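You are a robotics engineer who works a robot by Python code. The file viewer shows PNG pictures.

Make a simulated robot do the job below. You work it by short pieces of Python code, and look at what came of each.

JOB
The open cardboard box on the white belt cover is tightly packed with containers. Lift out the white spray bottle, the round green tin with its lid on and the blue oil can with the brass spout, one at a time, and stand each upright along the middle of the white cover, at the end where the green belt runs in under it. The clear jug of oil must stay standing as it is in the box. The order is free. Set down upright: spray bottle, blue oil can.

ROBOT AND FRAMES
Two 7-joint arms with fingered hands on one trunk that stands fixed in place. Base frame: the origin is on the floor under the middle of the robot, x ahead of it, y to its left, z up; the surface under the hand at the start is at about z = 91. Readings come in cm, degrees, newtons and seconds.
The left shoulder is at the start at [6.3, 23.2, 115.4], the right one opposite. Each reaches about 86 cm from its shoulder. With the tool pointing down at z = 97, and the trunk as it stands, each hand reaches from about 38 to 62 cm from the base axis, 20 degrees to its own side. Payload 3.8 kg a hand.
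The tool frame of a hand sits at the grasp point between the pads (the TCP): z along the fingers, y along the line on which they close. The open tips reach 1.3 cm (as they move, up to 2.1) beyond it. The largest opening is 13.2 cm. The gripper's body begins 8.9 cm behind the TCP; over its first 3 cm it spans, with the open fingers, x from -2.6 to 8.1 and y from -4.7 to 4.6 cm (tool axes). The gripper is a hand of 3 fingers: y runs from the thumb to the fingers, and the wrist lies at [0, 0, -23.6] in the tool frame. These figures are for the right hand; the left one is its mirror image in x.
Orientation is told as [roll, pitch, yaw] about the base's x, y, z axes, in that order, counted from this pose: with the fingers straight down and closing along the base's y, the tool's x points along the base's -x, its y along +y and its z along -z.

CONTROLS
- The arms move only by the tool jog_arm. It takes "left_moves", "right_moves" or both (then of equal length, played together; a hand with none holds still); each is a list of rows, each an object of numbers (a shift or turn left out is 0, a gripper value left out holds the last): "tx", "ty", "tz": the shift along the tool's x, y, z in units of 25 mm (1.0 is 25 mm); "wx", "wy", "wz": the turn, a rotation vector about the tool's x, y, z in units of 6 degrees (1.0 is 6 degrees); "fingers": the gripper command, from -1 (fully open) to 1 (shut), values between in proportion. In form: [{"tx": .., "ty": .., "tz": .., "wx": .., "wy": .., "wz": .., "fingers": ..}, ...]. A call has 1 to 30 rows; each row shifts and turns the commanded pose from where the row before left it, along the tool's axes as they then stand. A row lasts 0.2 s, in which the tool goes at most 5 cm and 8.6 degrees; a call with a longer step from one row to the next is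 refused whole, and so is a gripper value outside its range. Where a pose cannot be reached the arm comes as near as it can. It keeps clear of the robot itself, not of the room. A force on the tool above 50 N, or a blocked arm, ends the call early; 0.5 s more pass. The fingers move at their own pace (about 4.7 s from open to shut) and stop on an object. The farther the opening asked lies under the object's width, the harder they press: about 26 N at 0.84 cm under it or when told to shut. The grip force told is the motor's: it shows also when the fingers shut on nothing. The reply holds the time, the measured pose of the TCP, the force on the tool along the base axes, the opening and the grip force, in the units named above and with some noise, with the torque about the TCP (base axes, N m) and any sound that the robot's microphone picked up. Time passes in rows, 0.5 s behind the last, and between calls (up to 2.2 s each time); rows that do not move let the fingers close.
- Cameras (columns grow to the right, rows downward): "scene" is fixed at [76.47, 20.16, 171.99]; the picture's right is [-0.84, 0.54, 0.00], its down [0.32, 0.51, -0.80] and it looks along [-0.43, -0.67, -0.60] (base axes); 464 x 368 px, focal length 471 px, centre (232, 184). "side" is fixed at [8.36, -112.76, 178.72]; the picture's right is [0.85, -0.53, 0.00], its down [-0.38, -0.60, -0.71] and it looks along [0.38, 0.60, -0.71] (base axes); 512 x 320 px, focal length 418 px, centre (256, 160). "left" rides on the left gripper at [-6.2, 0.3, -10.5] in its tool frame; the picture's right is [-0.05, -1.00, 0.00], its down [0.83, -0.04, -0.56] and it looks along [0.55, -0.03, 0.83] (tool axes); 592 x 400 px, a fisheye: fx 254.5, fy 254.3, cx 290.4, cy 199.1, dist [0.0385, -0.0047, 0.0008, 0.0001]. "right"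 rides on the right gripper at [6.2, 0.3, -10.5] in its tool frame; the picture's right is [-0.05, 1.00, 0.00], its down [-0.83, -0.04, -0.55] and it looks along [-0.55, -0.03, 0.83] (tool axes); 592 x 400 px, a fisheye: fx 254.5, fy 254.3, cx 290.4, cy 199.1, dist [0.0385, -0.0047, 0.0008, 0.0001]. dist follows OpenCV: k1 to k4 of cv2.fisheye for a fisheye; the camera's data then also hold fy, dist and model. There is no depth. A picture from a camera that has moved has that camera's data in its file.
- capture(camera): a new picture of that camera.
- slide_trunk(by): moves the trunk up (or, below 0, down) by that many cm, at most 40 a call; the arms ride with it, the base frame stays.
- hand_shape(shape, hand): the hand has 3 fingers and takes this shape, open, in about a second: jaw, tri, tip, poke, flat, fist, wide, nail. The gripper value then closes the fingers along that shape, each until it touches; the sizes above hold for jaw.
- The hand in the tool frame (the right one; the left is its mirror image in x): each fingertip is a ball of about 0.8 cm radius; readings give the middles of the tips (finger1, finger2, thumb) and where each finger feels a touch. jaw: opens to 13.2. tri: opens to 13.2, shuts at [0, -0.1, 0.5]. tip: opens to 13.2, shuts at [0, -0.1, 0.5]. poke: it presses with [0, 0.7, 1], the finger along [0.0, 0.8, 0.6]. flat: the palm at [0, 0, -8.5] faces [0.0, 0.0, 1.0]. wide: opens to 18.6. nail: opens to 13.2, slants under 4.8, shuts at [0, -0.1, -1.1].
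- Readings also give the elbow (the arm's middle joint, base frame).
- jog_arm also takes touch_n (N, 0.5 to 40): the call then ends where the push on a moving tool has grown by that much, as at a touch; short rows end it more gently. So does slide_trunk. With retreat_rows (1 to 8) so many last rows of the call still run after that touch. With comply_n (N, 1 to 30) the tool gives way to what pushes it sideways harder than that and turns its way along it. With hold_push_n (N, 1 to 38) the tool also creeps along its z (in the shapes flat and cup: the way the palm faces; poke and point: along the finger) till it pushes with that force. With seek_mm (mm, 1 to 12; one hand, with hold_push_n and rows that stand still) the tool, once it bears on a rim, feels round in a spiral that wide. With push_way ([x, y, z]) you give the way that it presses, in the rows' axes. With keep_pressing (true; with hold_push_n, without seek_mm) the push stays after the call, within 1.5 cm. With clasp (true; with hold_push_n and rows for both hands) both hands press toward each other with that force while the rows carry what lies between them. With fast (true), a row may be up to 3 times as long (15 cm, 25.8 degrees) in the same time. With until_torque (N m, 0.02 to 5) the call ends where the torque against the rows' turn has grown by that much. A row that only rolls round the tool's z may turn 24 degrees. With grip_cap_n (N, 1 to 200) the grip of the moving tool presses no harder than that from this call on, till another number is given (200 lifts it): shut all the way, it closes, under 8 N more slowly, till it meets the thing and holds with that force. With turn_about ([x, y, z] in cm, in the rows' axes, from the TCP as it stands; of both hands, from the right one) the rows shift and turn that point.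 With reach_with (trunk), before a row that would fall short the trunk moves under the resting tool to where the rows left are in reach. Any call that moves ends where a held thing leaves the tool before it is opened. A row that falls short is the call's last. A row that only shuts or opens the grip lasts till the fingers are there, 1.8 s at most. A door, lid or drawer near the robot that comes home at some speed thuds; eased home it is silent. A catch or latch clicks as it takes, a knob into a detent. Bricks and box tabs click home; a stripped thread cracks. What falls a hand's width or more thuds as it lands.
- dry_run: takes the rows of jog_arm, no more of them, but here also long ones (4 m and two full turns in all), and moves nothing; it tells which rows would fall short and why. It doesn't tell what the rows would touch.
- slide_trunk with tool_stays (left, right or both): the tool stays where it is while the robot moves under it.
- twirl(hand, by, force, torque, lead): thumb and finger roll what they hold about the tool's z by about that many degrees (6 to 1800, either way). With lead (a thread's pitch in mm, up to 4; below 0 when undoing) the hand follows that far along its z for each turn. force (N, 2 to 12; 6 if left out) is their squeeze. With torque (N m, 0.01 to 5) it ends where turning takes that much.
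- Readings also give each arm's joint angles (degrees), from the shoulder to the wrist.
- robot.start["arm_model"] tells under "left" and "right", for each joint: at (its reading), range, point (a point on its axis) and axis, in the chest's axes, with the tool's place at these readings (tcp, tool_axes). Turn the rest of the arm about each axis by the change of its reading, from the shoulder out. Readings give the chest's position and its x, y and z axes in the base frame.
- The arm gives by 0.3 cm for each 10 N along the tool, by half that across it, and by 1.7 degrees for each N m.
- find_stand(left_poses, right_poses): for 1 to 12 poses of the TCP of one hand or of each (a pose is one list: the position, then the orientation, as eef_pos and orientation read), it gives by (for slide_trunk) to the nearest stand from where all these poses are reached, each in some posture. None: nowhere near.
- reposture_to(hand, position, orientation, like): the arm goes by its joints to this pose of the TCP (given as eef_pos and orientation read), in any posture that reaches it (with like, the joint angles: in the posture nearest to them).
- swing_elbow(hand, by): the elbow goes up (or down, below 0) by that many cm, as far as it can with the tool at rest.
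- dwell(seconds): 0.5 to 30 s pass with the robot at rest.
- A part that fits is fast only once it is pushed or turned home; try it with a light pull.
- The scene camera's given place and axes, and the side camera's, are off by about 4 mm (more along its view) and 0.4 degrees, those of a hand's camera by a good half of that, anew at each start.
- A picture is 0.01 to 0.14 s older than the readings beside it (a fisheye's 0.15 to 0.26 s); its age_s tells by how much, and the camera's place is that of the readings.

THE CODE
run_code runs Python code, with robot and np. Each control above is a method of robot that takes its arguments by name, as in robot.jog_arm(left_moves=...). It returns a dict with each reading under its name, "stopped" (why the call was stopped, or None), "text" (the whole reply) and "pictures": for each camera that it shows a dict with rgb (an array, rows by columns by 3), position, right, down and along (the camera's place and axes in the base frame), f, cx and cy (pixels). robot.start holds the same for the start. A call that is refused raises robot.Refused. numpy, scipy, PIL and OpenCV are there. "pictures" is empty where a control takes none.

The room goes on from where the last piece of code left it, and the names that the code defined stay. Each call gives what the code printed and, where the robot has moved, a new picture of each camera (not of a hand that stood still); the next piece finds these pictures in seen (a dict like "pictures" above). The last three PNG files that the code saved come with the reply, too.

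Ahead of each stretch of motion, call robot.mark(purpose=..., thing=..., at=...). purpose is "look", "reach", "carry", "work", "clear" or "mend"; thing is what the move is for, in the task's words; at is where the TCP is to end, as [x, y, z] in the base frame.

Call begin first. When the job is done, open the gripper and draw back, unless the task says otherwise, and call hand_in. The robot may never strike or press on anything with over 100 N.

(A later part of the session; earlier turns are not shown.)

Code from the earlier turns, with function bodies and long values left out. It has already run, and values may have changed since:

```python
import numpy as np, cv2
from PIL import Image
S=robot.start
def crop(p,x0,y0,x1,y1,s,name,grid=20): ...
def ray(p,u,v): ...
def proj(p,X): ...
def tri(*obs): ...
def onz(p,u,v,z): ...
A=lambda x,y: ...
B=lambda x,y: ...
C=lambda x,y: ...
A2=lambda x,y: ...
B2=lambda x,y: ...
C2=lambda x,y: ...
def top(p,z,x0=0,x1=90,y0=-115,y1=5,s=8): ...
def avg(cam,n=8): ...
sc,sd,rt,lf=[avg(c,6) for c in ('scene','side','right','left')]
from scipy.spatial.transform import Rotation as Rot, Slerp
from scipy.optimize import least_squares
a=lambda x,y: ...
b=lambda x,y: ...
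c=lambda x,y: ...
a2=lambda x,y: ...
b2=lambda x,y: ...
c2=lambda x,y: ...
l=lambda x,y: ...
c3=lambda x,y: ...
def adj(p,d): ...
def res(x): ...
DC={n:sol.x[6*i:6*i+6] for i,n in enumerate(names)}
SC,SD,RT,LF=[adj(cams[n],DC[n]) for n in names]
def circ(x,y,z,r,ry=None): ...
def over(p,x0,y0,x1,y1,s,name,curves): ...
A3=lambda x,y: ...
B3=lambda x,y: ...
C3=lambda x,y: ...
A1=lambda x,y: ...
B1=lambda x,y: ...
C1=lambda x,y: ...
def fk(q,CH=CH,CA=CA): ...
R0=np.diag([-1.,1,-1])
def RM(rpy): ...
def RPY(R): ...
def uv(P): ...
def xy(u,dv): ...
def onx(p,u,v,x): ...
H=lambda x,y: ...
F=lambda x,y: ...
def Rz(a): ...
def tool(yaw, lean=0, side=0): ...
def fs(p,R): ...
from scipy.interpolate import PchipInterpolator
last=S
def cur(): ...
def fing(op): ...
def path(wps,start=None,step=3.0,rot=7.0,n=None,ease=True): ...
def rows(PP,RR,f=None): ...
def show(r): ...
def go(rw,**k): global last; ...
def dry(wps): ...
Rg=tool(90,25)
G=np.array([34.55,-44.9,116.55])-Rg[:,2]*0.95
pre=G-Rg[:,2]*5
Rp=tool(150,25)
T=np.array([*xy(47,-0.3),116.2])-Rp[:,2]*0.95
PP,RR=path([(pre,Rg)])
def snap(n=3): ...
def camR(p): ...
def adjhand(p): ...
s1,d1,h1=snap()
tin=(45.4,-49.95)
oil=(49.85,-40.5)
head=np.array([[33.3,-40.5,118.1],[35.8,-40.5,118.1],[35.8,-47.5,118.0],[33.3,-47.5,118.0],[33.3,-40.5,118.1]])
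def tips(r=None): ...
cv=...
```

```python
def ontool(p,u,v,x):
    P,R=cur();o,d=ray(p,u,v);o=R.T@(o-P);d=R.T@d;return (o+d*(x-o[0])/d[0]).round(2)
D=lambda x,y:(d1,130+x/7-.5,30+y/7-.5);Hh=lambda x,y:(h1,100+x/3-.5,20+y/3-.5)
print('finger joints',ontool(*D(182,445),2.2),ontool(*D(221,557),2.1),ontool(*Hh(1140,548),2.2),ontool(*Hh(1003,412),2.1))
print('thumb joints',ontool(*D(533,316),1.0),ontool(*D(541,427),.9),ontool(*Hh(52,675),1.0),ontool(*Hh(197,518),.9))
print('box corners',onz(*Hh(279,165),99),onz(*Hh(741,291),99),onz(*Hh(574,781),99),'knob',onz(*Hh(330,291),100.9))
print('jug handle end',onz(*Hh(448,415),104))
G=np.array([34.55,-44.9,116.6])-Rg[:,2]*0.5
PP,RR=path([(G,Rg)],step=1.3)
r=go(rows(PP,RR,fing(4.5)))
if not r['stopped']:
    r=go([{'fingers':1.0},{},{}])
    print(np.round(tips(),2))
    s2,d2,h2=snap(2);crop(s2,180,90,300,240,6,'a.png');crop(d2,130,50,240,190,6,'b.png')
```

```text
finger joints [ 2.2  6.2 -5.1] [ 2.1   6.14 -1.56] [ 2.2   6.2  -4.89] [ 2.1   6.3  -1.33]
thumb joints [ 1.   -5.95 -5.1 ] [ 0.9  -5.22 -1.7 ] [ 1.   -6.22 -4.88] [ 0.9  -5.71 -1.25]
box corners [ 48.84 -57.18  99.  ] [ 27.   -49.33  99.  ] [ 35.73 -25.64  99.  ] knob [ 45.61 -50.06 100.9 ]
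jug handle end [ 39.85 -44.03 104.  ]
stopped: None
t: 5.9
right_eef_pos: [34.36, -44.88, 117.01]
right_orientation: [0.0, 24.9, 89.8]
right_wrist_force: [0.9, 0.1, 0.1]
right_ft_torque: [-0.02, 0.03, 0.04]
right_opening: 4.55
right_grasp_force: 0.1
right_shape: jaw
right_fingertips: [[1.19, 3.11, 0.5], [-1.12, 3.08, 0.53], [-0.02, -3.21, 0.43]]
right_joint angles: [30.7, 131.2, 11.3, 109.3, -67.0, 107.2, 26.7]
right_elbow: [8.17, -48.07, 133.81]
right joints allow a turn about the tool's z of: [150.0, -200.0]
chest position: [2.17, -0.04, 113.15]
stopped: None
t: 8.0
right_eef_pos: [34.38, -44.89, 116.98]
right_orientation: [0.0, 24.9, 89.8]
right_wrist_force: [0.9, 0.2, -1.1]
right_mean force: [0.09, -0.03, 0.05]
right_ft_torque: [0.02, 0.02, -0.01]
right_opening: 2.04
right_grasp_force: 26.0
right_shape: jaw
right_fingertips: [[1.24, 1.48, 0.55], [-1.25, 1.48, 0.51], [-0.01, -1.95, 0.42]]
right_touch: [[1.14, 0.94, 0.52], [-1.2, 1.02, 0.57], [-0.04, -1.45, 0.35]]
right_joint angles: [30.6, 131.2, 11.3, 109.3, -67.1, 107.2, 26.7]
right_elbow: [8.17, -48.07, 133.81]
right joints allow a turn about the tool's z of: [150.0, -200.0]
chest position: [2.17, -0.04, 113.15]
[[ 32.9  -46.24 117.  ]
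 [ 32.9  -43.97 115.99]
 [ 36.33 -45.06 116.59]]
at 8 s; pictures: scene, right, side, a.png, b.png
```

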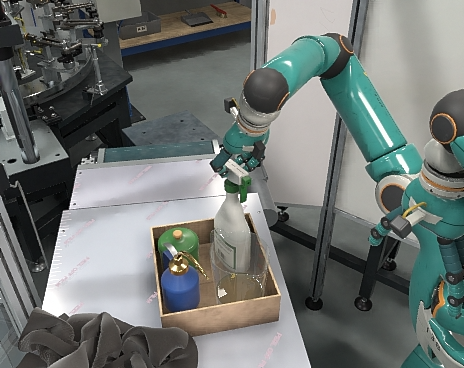

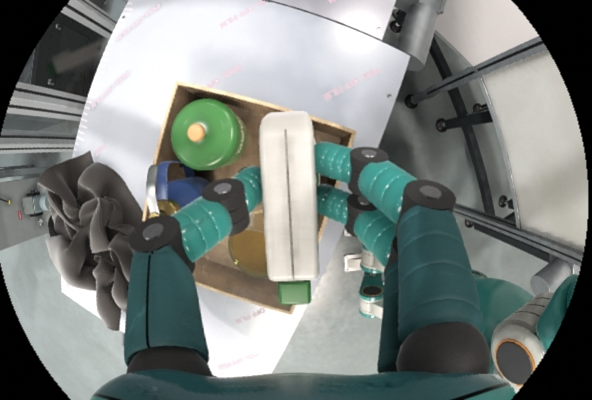

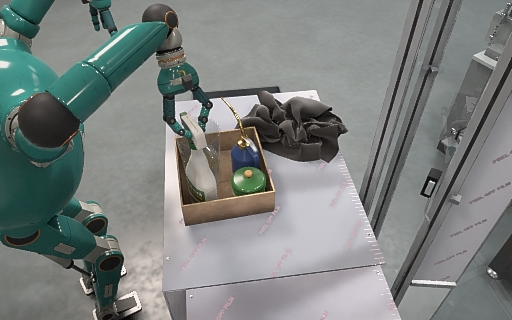

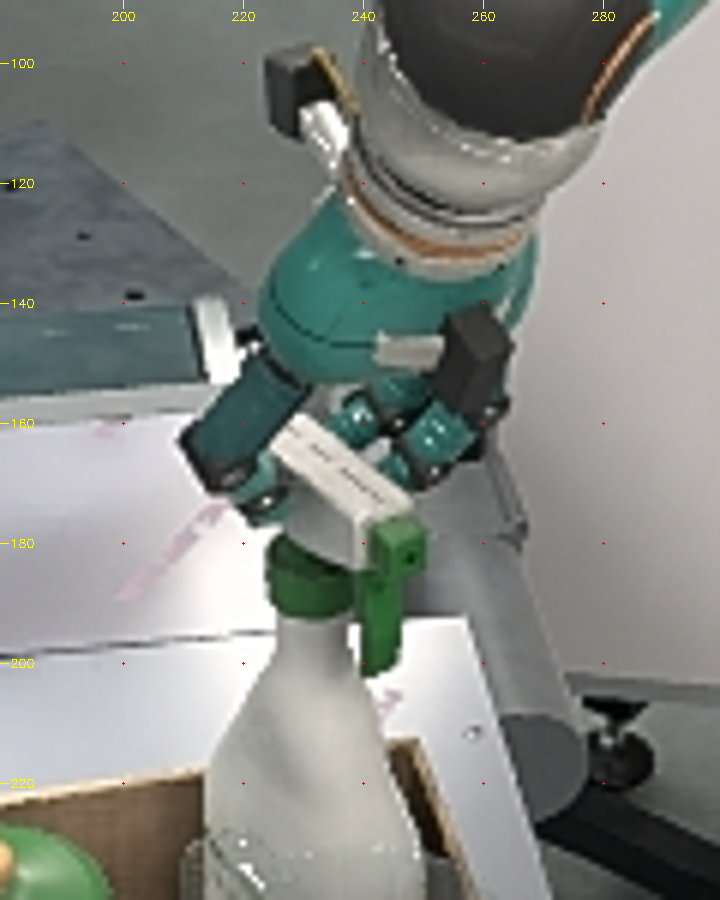

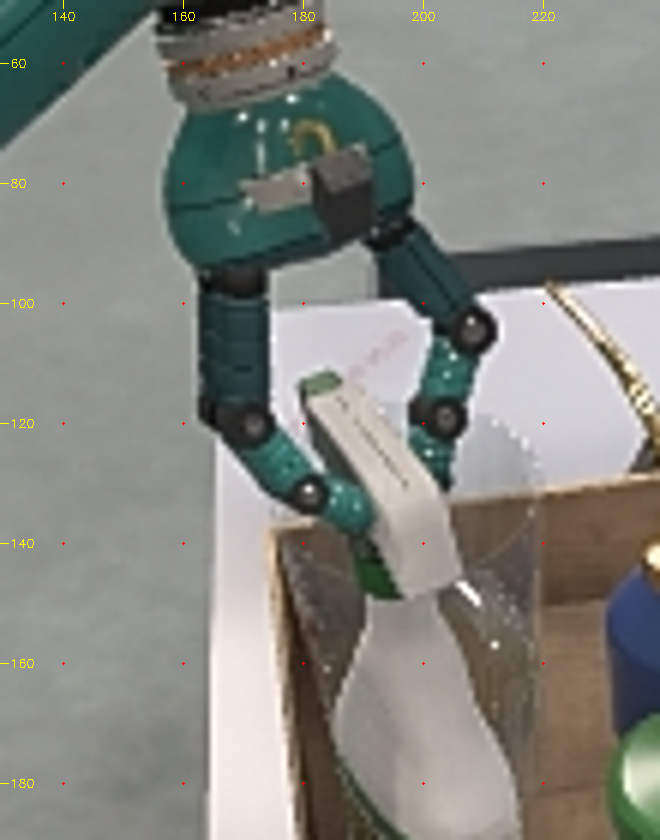

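```python
Gs,Rgs=cur()
T=np.array([*xy(46.8,-0.5),Gs[2]-0.4])
robot.mark(purpose='carry',thing='white spray bottle',at=[float(x) for x in T.round(1)])
PP,RR=path([(Gs+[0,-0.3,10.5],Rg)],step=2.0)
r=go(rows(PP,RR))
s2,d2,h2=snap(2)
P,R=cur();dP=P-Gs
cv=[head+dP,circ(34.55,-44.9,91.4,2.9,5.1)+dP,circ(34.55,-44.9,102.5,2.9,5.1)+dP]
over(s2,160,50,310,290,4,'a.png',cv);over(d2,130,30,280,230,5,'b.png',cv)
```

```text
stopped: None
t: 10.0
right_eef_pos: [34.26, -45.22, 127.49]
right_orientation: [0.2, 24.8, 89.8]
right_wrist_force: [-0.3, 0.6, -8.1]
right_ft_torque: [0.03, 0.01, 0.02]
right_opening: 1.99
right_grasp_force: 25.5
right_shape: jaw
right_fingertips: [[1.24, 1.48, 0.55], [-1.16, 1.69, 0.55], [-0.01, -1.95, 0.42]]
right_touch: [[1.06, 1.04, 0.5], [-1.13, 0.98, 0.46], [0.0, -1.4, 0.43]]
right_joint angles: [26.3, 141.9, 17.6, 89.3, -61.9, 114.5, 12.4]
right_elbow: [7.88, -43.91, 137.9]
right joints allow a turn about the tool's z of: [160.0, -180.0]
chest position: [2.29, 0.02, 112.95]
at 10 s; pictures: scene, right, side, a.png, b.png
```

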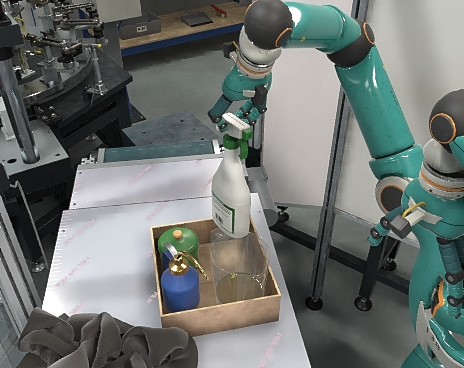

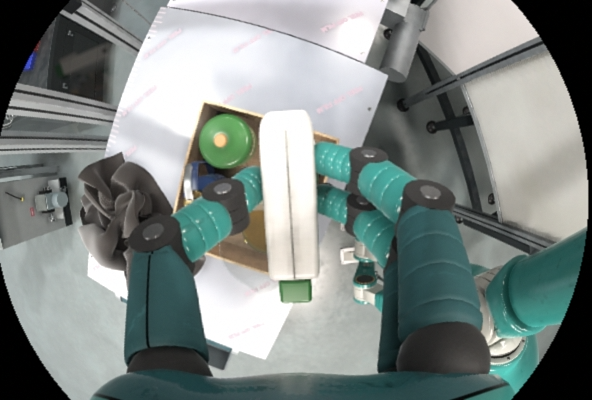

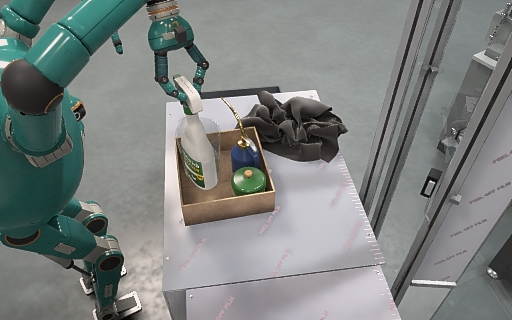

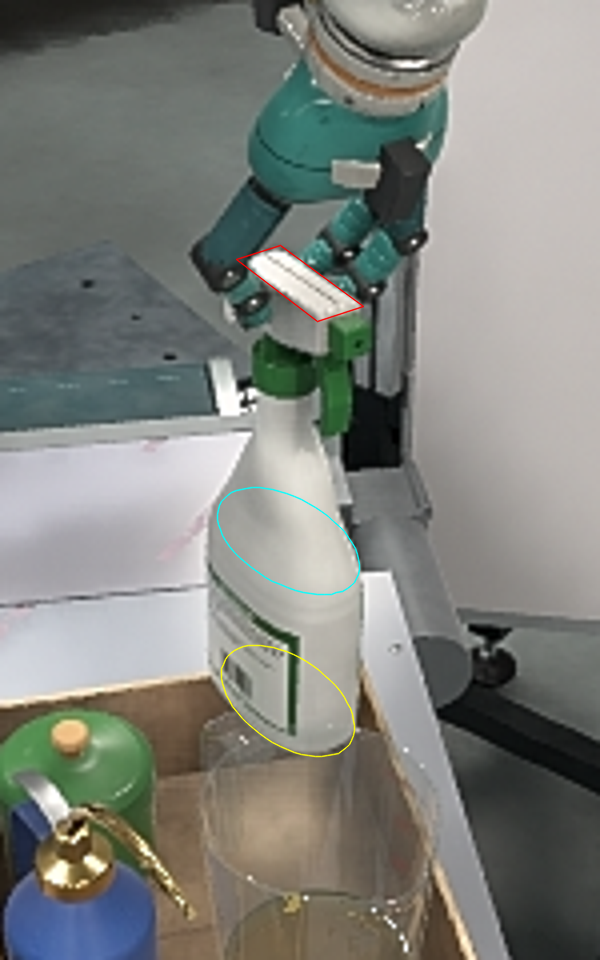

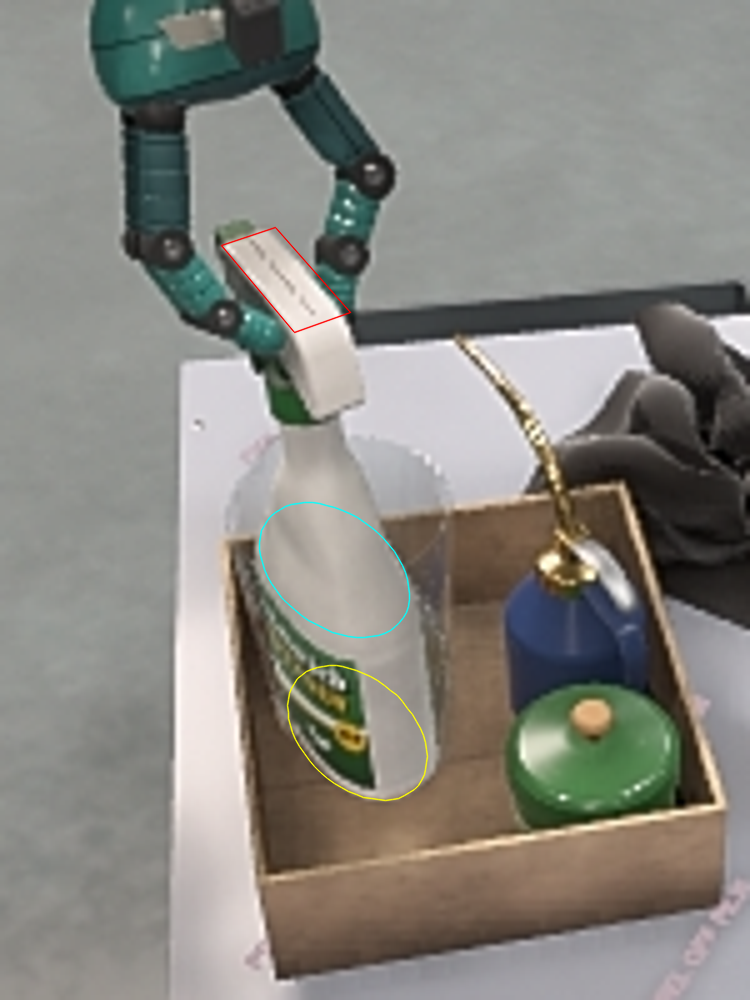

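```python
PP,RR=path([([34.6,-54,127.5],tool(106,25)),([37.2,-63.5,126.2],tool(132,25)),(T+[0,0,1.8],Rp)],step=2.2,rot=5)
print(len(PP));rw=rows(PP,RR);t=robot.dry_run(right_moves=rw)['text'];print(t)
if t.startswith('every'):
    r=go(rw)
    s2,d2,h2=snap(2)
    def held(c,P0,R0_):
        P,R=cur();return (c-P0)@R0_@R.T+P
    cv=[held(c,Gs,Rgs) for c in(head,circ(34.55,-44.9,91.4,2.9,5.1),circ(34.55,-44.9,102.5,2.9,5.1))]
    over(s2,110,40,230,240,5,'a.png',cv);over(d2,210,120,330,290,6,'b.png',cv)
```

```text
20
every row is in reach
right fingertips at the last pose, as now bent (base frame): [[40.5, -71.4, 118.7], [38.6, -70.4, 117.7], [41.3, -67.8, 118.2]]
stopped: None
t: 14.7
right_eef_pos: [40.22, -69.56, 118.56]
right_orientation: [0.5, 25.5, 150.4]
right_wrist_force: [-0.8, -0.5, -8.3]
right_ft_torque: [0.01, 0.04, 0.01]
right_opening: 1.99
right_grasp_force: 26.0
right_shape: jaw
right_fingertips: [[1.24, 1.48, 0.55], [-1.17, 1.52, 0.49], [-0.01, -1.95, 0.42]]
right_touch: [[1.08, 0.97, 0.53], [-1.28, 1.05, 0.4], [0.02, -1.43, 0.4]]
right_joint angles: [61.4, 121.7, -30.9, 67.7, -73.7, 86.6, -80.6]
right_elbow: [6.76, -52.64, 127.88]
right joints allow a turn about the tool's z of: [270.0, -90.0]
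chest position: [2.28, -0.01, 112.98]
at 15 s; pictures: scene, right, side, a.png, b.png
```

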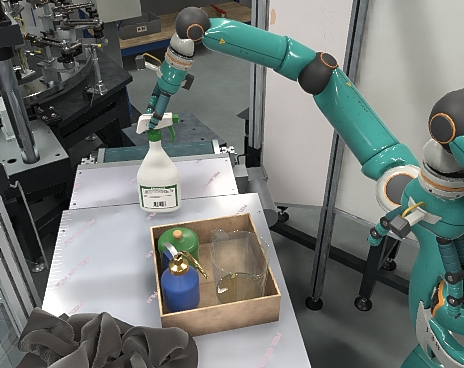

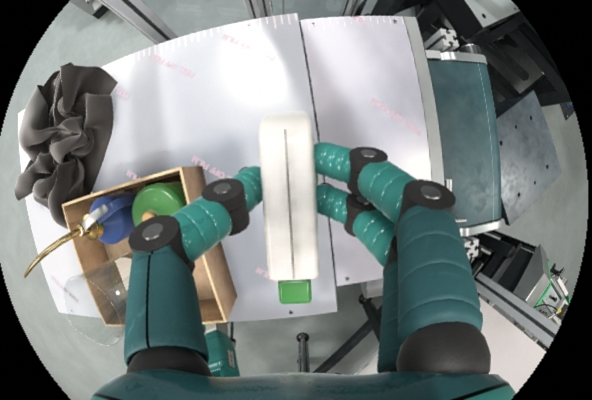

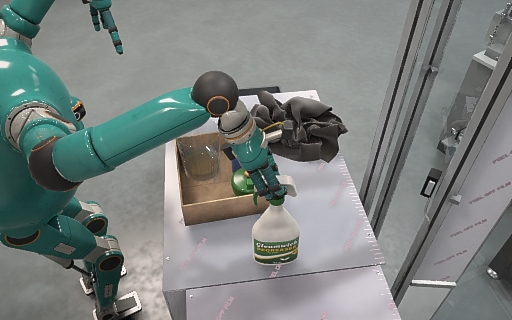

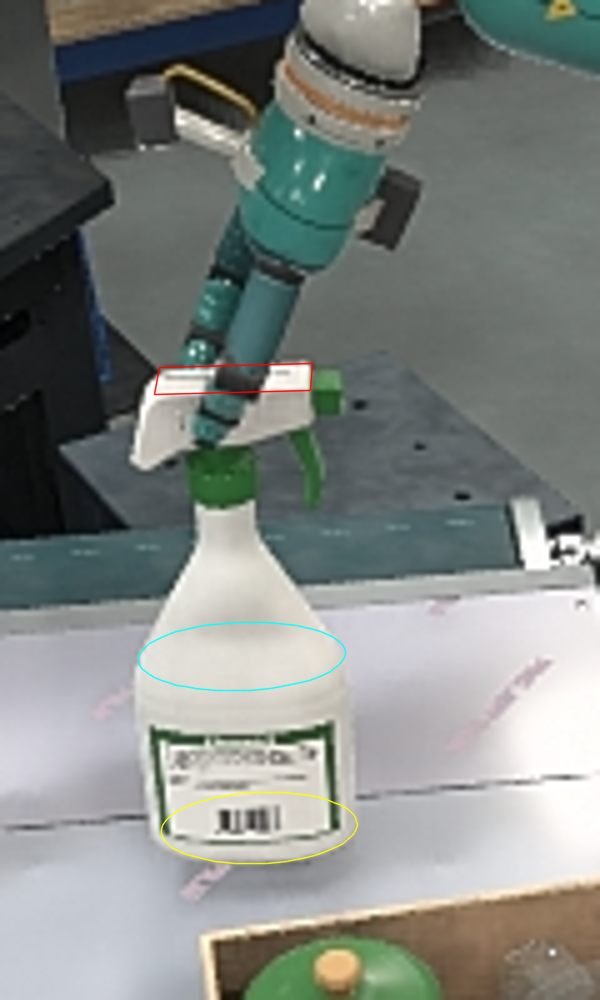

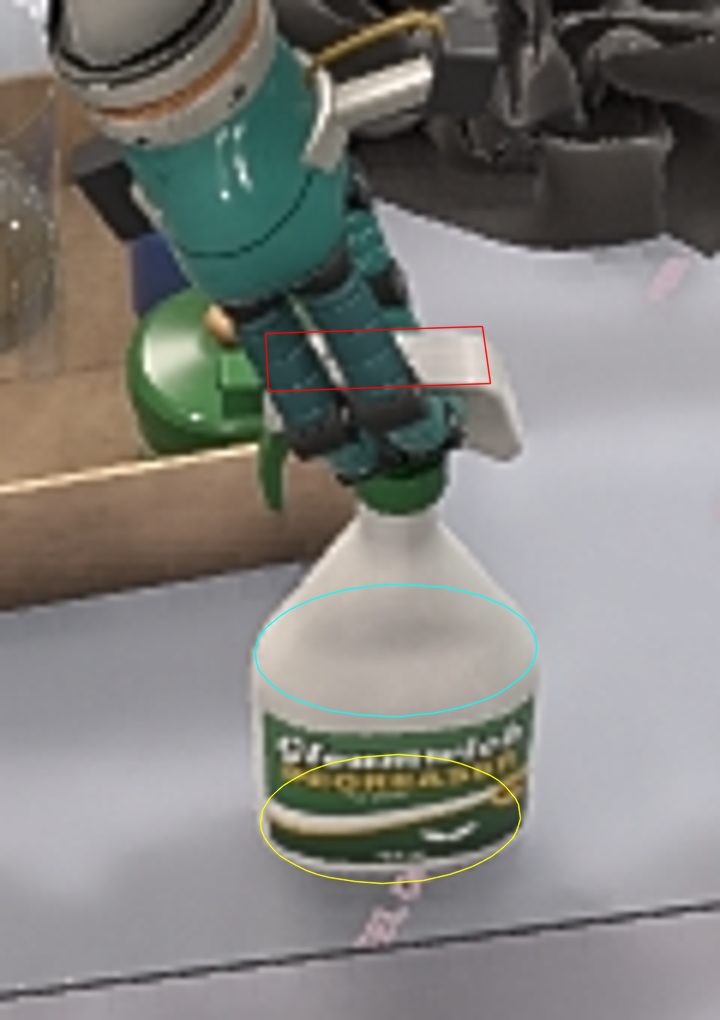

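```python
P,R=cur();Rp2=Rz(60)@Rgs
zs=[P[2],117.9,117.3,116.9,116.7,116.55,116.4,116.3,116.2,116.1,116.0]
PP=np.array([[P[0],P[1],z] for z in zs]);RR=[R]+[Rp2]*(len(zs)-1)
r=go(rows(PP,RR),touch_n=5)
```

```text
stopped: stopped in row 8 (right hand): the force on the tool changed by as much as was asked; the commanded pose now lies on the row's line, as far along as the tool got
t: 16.9
right_eef_pos: [39.97, -69.41, 116.68]
right_orientation: [-0.4, 24.6, 149.5]
right_wrist_force: [0.7, -0.7, -4.5]
right_ft_torque: [-0.04, 0.03, -0.01]
right_opening: 2.0
right_grasp_force: 26.1
right_shape: jaw
right_fingertips: [[1.24, 1.48, 0.55], [-1.17, 1.52, 0.49], [-0.01, -1.95, 0.42]]
right_touch: [[0.98, 0.99, 0.5], [-1.17, 1.01, 0.49], [-0.04, -1.35, 0.41]]
right_joint angles: [62.3, 123.4, -37.0, 70.3, -70.0, 82.8, -79.8]
right_elbow: [6.2, -52.46, 128.07]
right joints allow a turn about the tool's z of: [270.0, -90.0]
chest position: [2.27, 0.02, 112.97]
stopped in row 8 (right hand): the force on the tool changed by as much as was asked; the commanded pose now lies on the row's line, as far along as the tool got
at 17 s; pictures: scene, right, side
```

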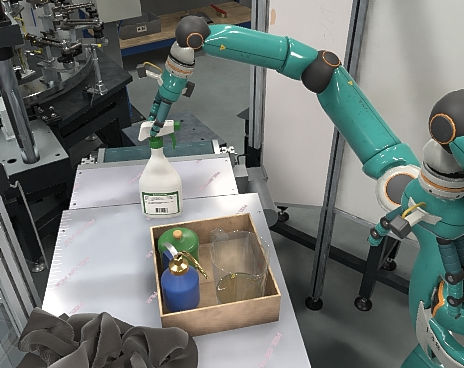

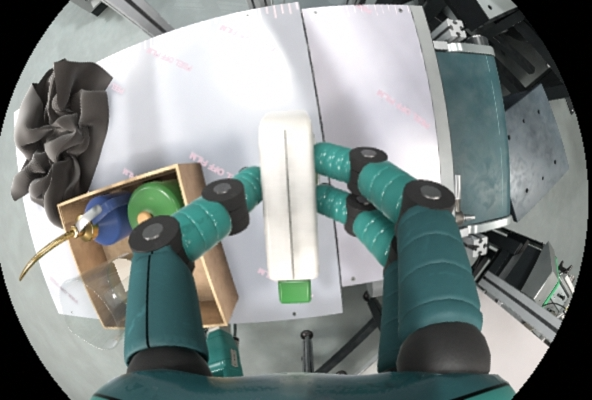

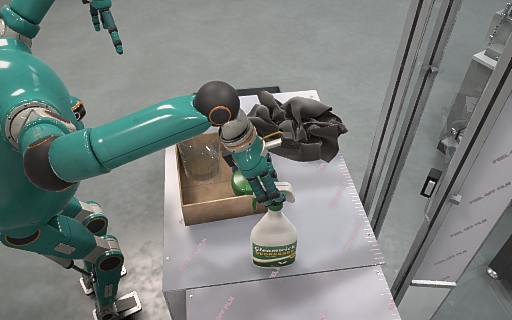

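```python
s3,d3,h3=snap(6)
def enh(p,x0,y0,x1,y1,s,name,g=2.0):
    q=dict(p);im=p['rgb'].astype(np.float32);bl=cv2.GaussianBlur(im,(0,0),5);q['rgb']=np.clip(bl*1.15+(im-bl)*g,0,255).astype(np.uint8);crop(q,x0,y0,x1,y1,s,name,10);return q
e1=enh(h1,170,65,300,215,7,'a.png');e2=enh(s3,185,210,275,310,10,'b.png');e3=enh(h3,50,150,240,360,5,'c.png')
```

```text
at 17 s; pictures: a.png, b.png, c.png
```

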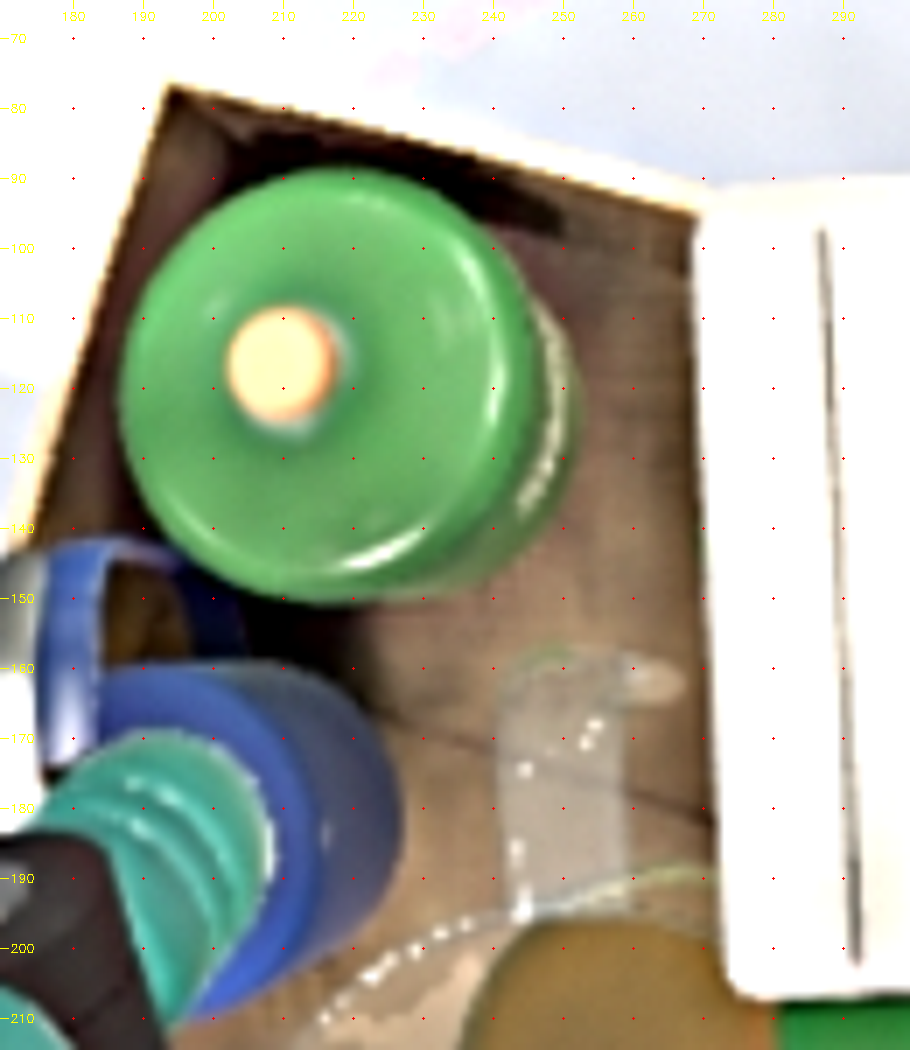

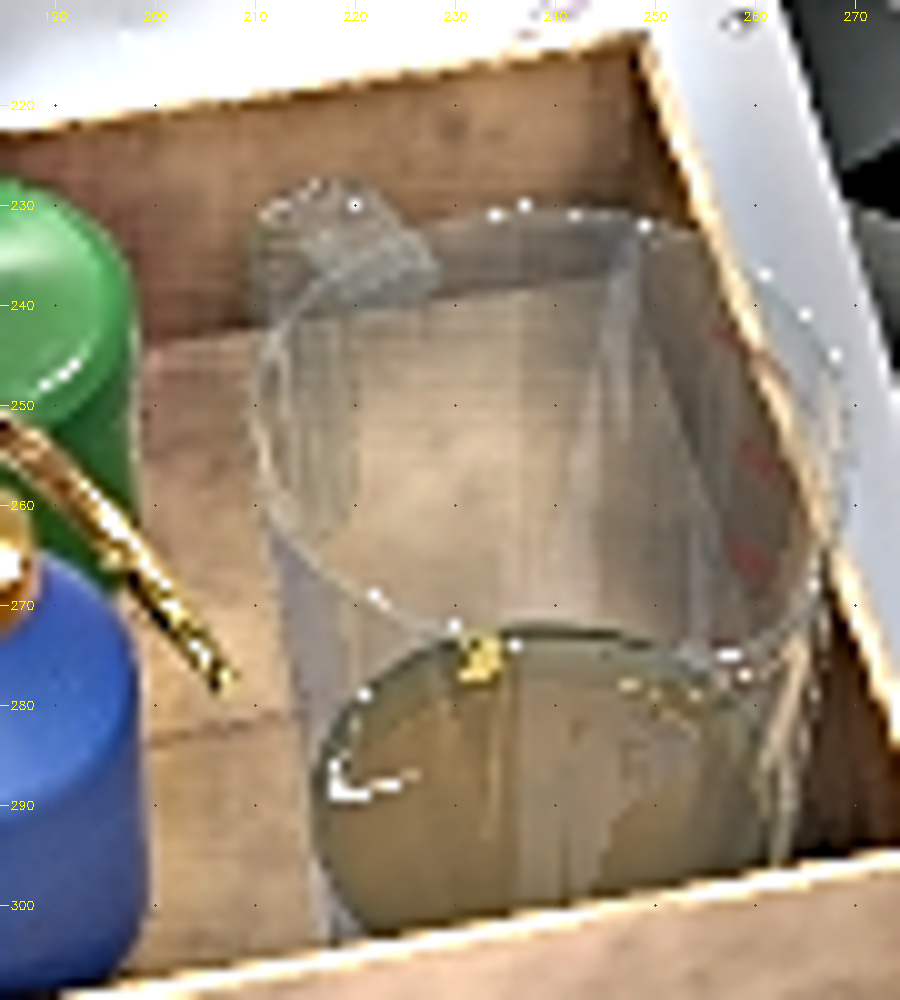

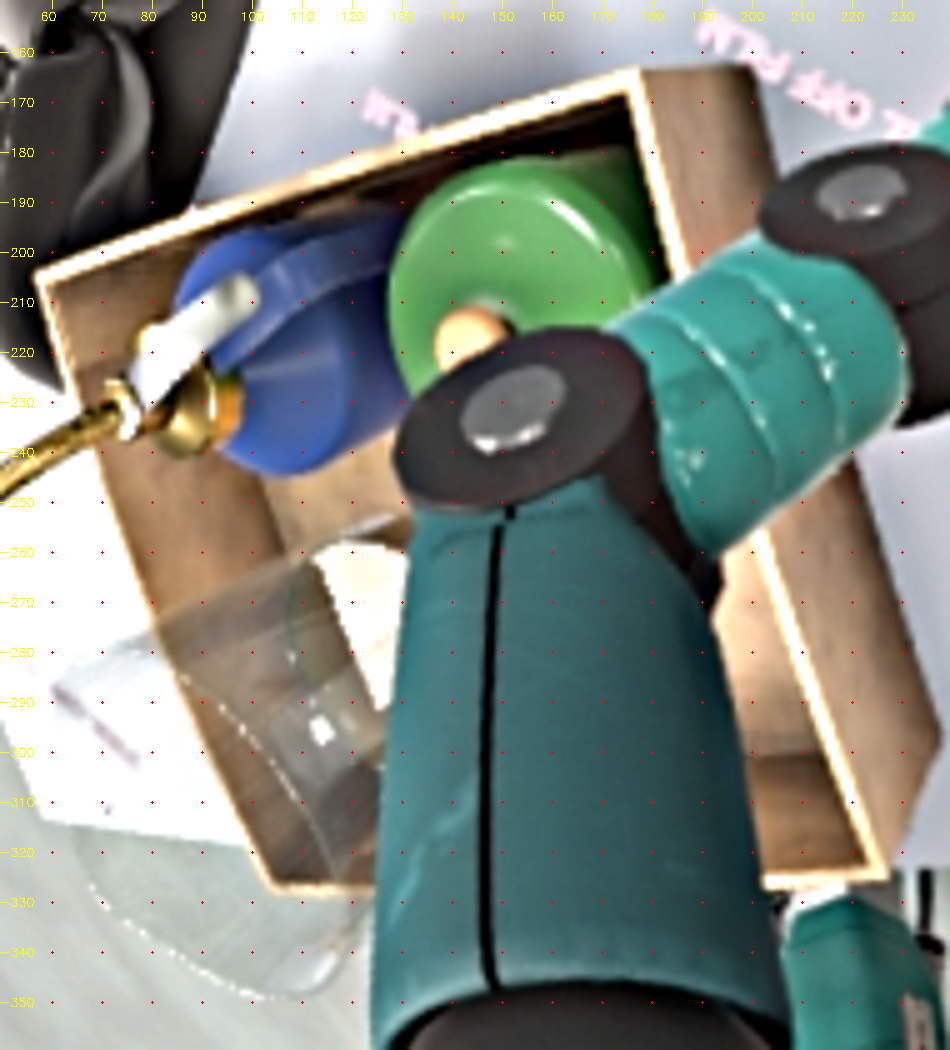

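```python
E1=lambda x,y:(h1,170+x/7-.5,65+y/7-.5);E2=lambda x,y:(s3,185+x/10-.5,210+y/10-.5);E3=lambda x,y:(h3,50+x/5-.5,150+y/5-.5)
print('handle corner +x',tri(E1(500,690),E2(255,225)),'-x',tri(E1(620,690),E2(352,185)),'bottom',tri(E1(640,680),E2(310,535)))
for z in(103,104,105):print(z,onz(*E1(497,690),z),onz(*E1(545,650),z),onz(*E1(503,900),z),onz(*E1(632,890),z))
print('inner corner',tri(E1(168,84),E3(627,92),A3(75,132),B3(567,902)),'knob',tri(E1(280,363),E3(472,347),A3(326,192),B3(346,752)))
def fitc(pts):
    pts=np.array(pts)[:,:2];s=least_squares(lambda c:np.linalg.norm(pts-c[:2],axis=1)-c[2],[*pts.mean(0),4]);return s.x.round(2),np.abs(s.fun).max().round(2)
for z in(98,98.5):print(fitc([onz(*E1(*q),z) for q in[(120,400),(150,275),(230,192),(340,167),(450,205),(528,310),(532,440),(470,545),(330,603),(200,560),(140,485)]]))
print('oil cap',tri(A3(338,510),B3(299,480),C3(349,655),E3(193,412)))
def plan(items,name,x0=32,x1=58,y0=-60,y1=-32,s=36):
    im=np.full(((x1-x0)*s,(y1-y0)*s,3),255,np.uint8)
    for c,col in items:
        c=np.array(c);cv2.polylines(im,[np.stack([(y1-c[:,1])*s,(x1-c[:,0])*s],1).round().astype(np.int32)],True,col,1,cv2.LINE_AA)
    Image.fromarray(im).save(name)
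```

```text
handle corner +x (array([ 40.82, -43.46, 104.12]), [0.0, 0.0]) -x (array([ 38.64, -43.29, 104.33]), [0.09, 0.09]) bottom (array([ 39.74, -43.44,  94.17]), [0.05, 0.05])
103 [ 41.12 -43.46 103.  ] [ 40.22 -44.11 103.  ] [ 41.26 -39.7  103.  ] [ 38.9  -39.78 103.  ]
104 [ 40.9  -43.46 104.  ] [ 40.03 -44.09 104.  ] [ 41.03 -39.83 104.  ] [ 38.75 -39.9  104.  ]
105 [ 40.68 -43.46 105.  ] [ 39.83 -44.08 105.  ] [ 40.8  -39.95 105.  ] [ 38.6  -40.03 105.  ]
inner corner (array([ 48.55, -56.8 ,  98.91]), [0.15, 0.18, 0.08, 0.18]) knob (array([ 45.49, -50.03, 100.81]), [0.15, 0.08, 0.06, 0.14])
(array([ 45.68, -50.15,   4.66]), np.float64(0.14))
(array([ 45.52, -50.06,   4.59]), np.float64(0.13))
oil cap (array([ 49.64, -40.57, 101.82]), [0.32, 0.14, 0.25, 0.41])
at 17 s; pictures: none, as the robot has not moved
```

```python
tin=np.array([45.5,-50.05]);cor=np.array([48.55,-56.8]);dc=(cor-tin)/np.linalg.norm(cor-tin)
Rt=tool(19);Gt=np.r_[tin+5.58*dc+5.91*Rt[:2,1],95.3];print(Gt)
P,R=cur();W1=P-5*R[:,2]
robot.mark(purpose='clear',thing='white spray bottle',at=[float(x) for x in W1.round(1)])
rw=rows(np.array([P,P-[0,0,.1]]),[R,R])+[{'fingers':fing(5.0)}]
r=go(rw)
PP,RR=path([(W1,R),([41.3,-59.5,121.5],tool(108,16)),([45.2,-51,113],tool(45,4)),([*Gt[:2],104],Rt)],step=2.4,rot=6.7,n=30)
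rw=rows(PP,RR,fing(10.0));t=robot.dry_run(right_moves=rw)['text'];print(t)
print(max(np.linalg.norm([x['wx'],x['wy'],x['wz']])*6 for x in rw))
```

```text
[ 45.87355529 -49.54697729  95.3       ]
stopped: None
t: 18.8
right_eef_pos: [40.11, -69.38, 116.68]
right_orientation: [-0.4, 24.7, 149.4]
right_wrist_force: [0.1, -1.3, 0.5]
right_ft_torque: [0.02, -0.04, -0.01]
right_opening: 5.07
right_grasp_force: 0.1
right_shape: jaw
right_fingertips: [[1.21, 3.37, 0.51], [-1.15, 3.2, 0.48], [-0.08, -3.41, 0.38]]
right_joint angles: [62.4, 123.5, -37.4, 70.5, -69.8, 82.4, -79.8]
right_elbow: [6.13, -52.51, 128.45]
right joints allow a turn about the tool's z of: [270.0, -90.0]
chest position: [2.24, 0.06, 112.98]
every row is in reach
right fingertips at the last pose, as now bent (base frame): [[43.6, -46.9, 103.3], [45.9, -46.2, 103.3], [46.9, -52.9, 103.4]]
5.893994398277998
at 19 s; pictures: scene, right, side
```

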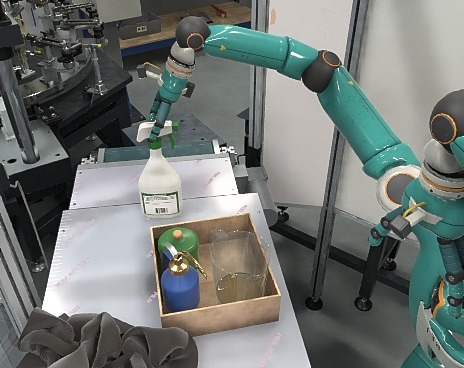

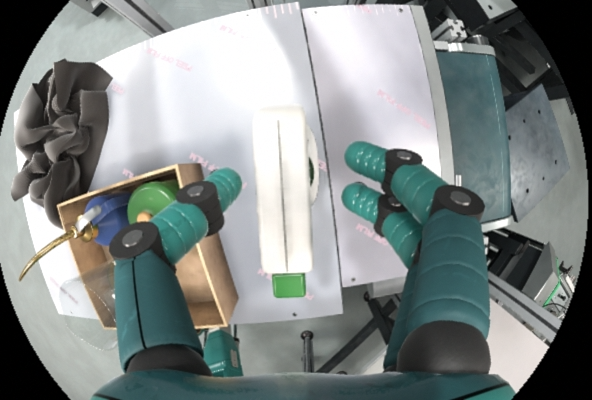

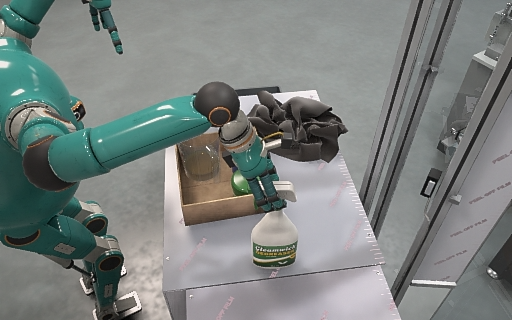

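```python
robot.mark(purpose='reach',thing='round green tin',at=[float(x) for x in Gt.round(1)])
PP,RR=path([(W1,R),([41.3,-59.5,121.5],tool(108,16)),([45.5,-50.3,111],tool(28,2)),([*Gt[:2],103],Rt)],step=2.4,rot=6.7,n=30)
rw=rows(PP,RR,fing(10.0));t=robot.dry_run(right_moves=rw)['text'];print(t)
if t.startswith('every'):
    r=go(rw);print(np.round(tips(),2))
    s4,d4,h4=snap(4)
    tp=tips()
    cv=[circ(*tin,98.5,4.57),np.array([[27.4,-48.9,99],[*cor,99],[57.1,-33.7,99]])]+[circ(*t[:2],98.7,0.85) for t in tp]+[circ(*t,0.8) for t in tp]
    over(h4,100,20,500,380,3,'a.png',cv);over(s4,130,130,250,290,6,'b.png',cv);over(d4,200,90,300,220,7,'c.png',cv)
```

```text
every row is in reach
right fingertips at the last pose, as now bent (base frame): [[43.6, -46.9, 102.3], [45.9, -46.3, 102.3], [47.0, -52.9, 102.4]]
stopped: None
t: 25.3
right_eef_pos: [45.66, -49.68, 102.85]
right_orientation: [-0.1, 0.2, 19.0]
right_wrist_force: [0.3, 1.5, 0.2]
right_ft_torque: [0.0, 0.02, -0.01]
right_opening: 9.65
right_grasp_force: 0.0
right_shape: jaw
right_fingertips: [[1.19, 5.86, 0.49], [-1.17, 5.82, 0.51], [0.01, -5.91, 0.44]]
right_joint angles: [-12.1, 133.2, 15.7, 80.6, -48.1, 77.0, 71.2]
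right_elbow: [16.44, -47.62, 131.18]
right joints allow a turn about the tool's z of: [110.0, -250.0]
chest position: [2.05, -0.03, 113.26]
[[ 42.63 -44.53 102.35]
 [ 44.87 -43.8  102.33]
 [ 47.57 -55.27 102.42]]
at 25 s; pictures: scene, right, side, a.png, b.png, c.png
```

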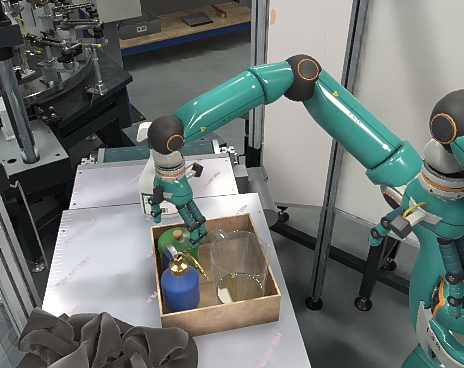

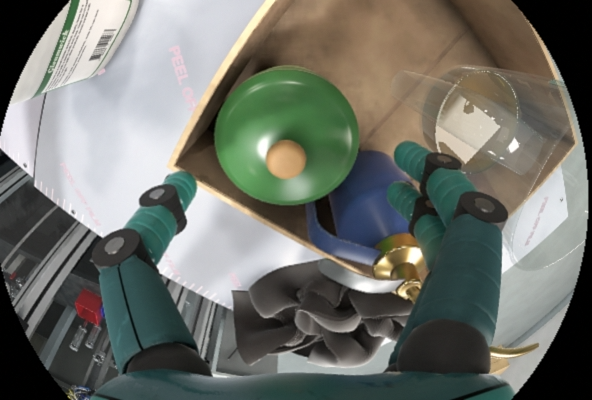

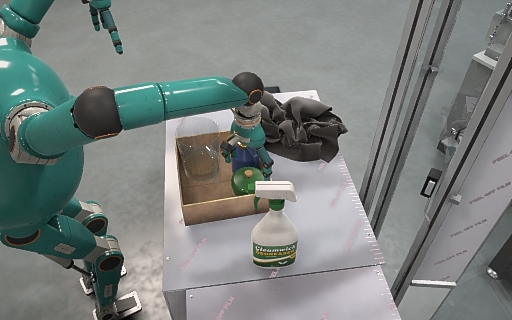

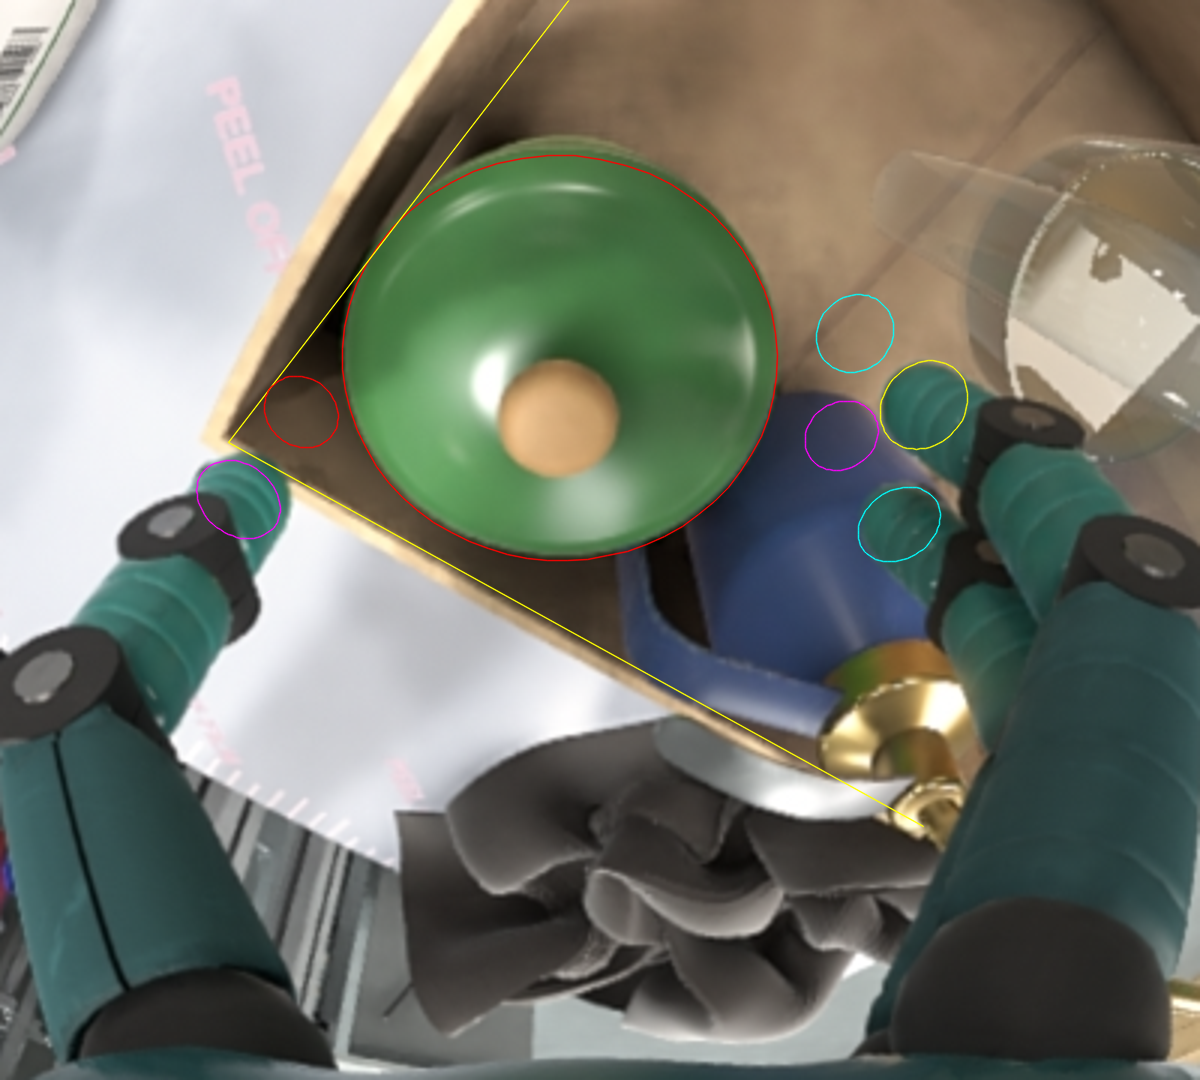

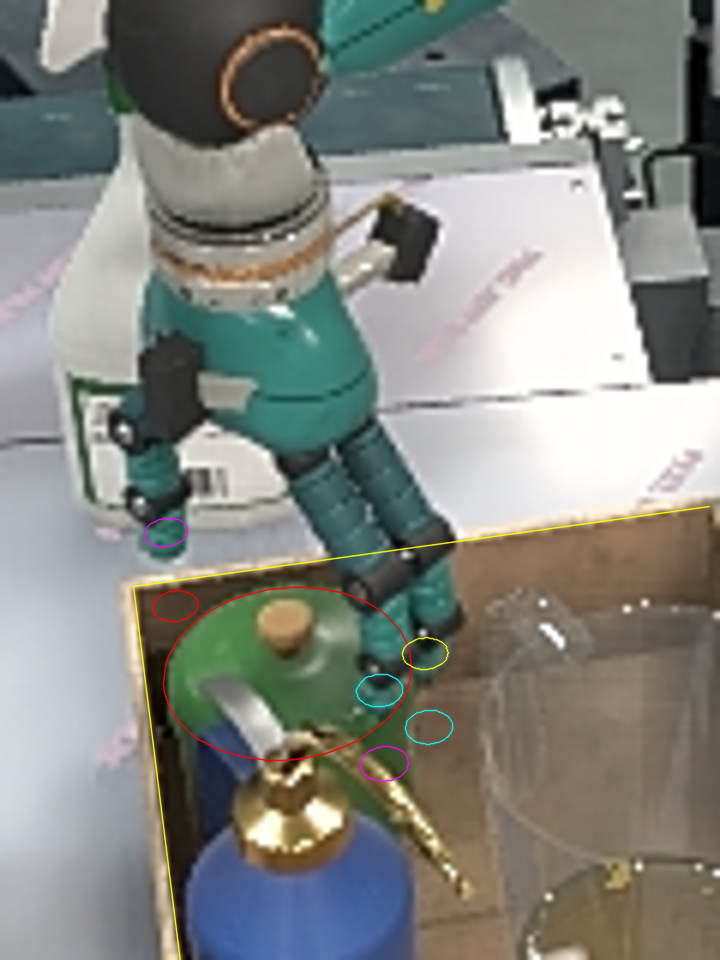

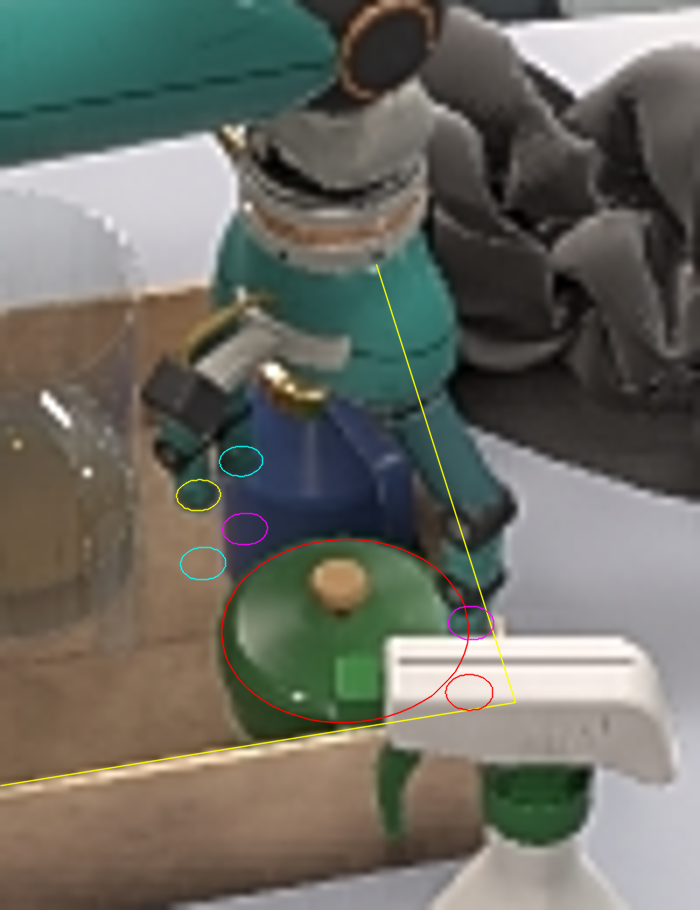

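```python
H4=lambda x,y:(h4,100+x/3-.5,20+y/3-.5)
print('thumb joints',ontool(*H4(42,678),1.05),ontool(*H4(171,521),.95),'finger',ontool(*H4(1153,555),2.25),ontool(*H4(1033,415),2.15))
P,R=cur()
print('corner',onz(*H4(224,438),99),'knob',onz(*H4(559,418),100.85))
print(fitc([onz(*H4(*q),98.4) for q in[(343,355),(380,470),(460,535),(560,556),(660,535),(740,470),(776,360),(740,245),(380,245)]]))
print('walls',onz(*H4(300,305),99),onz(*H4(400,130),99),onz(*H4(350,512),99),onz(*H4(560,632),99))
print('oil cap',onz(*H4(902,735),101.9))
enh(h4,200,50,380,220,6,'a.png',2.5);crop(h4,80,150,230,330,6,'b.png',10)
```

```text
thumb joints [ 1.05 -6.04 -5.2 ] [ 0.95 -5.89 -1.71] finger [ 2.25  5.88 -5.34] [ 2.15  6.35 -1.92]
corner [ 48.47 -56.9   99.  ] knob [ 45.31 -50.05 100.85]
(array([ 45.5 , -50.05,   4.57]), np.float64(0.05))
walls [ 45.06 -55.49  99.  ] [ 41.29 -54.17  99.  ] [ 49.6 -53.8  99. ] [ 51.65 -48.31  99.  ]
oil cap [ 50.27 -40.23 101.9 ]
at 25 s; pictures: a.png, b.png
```

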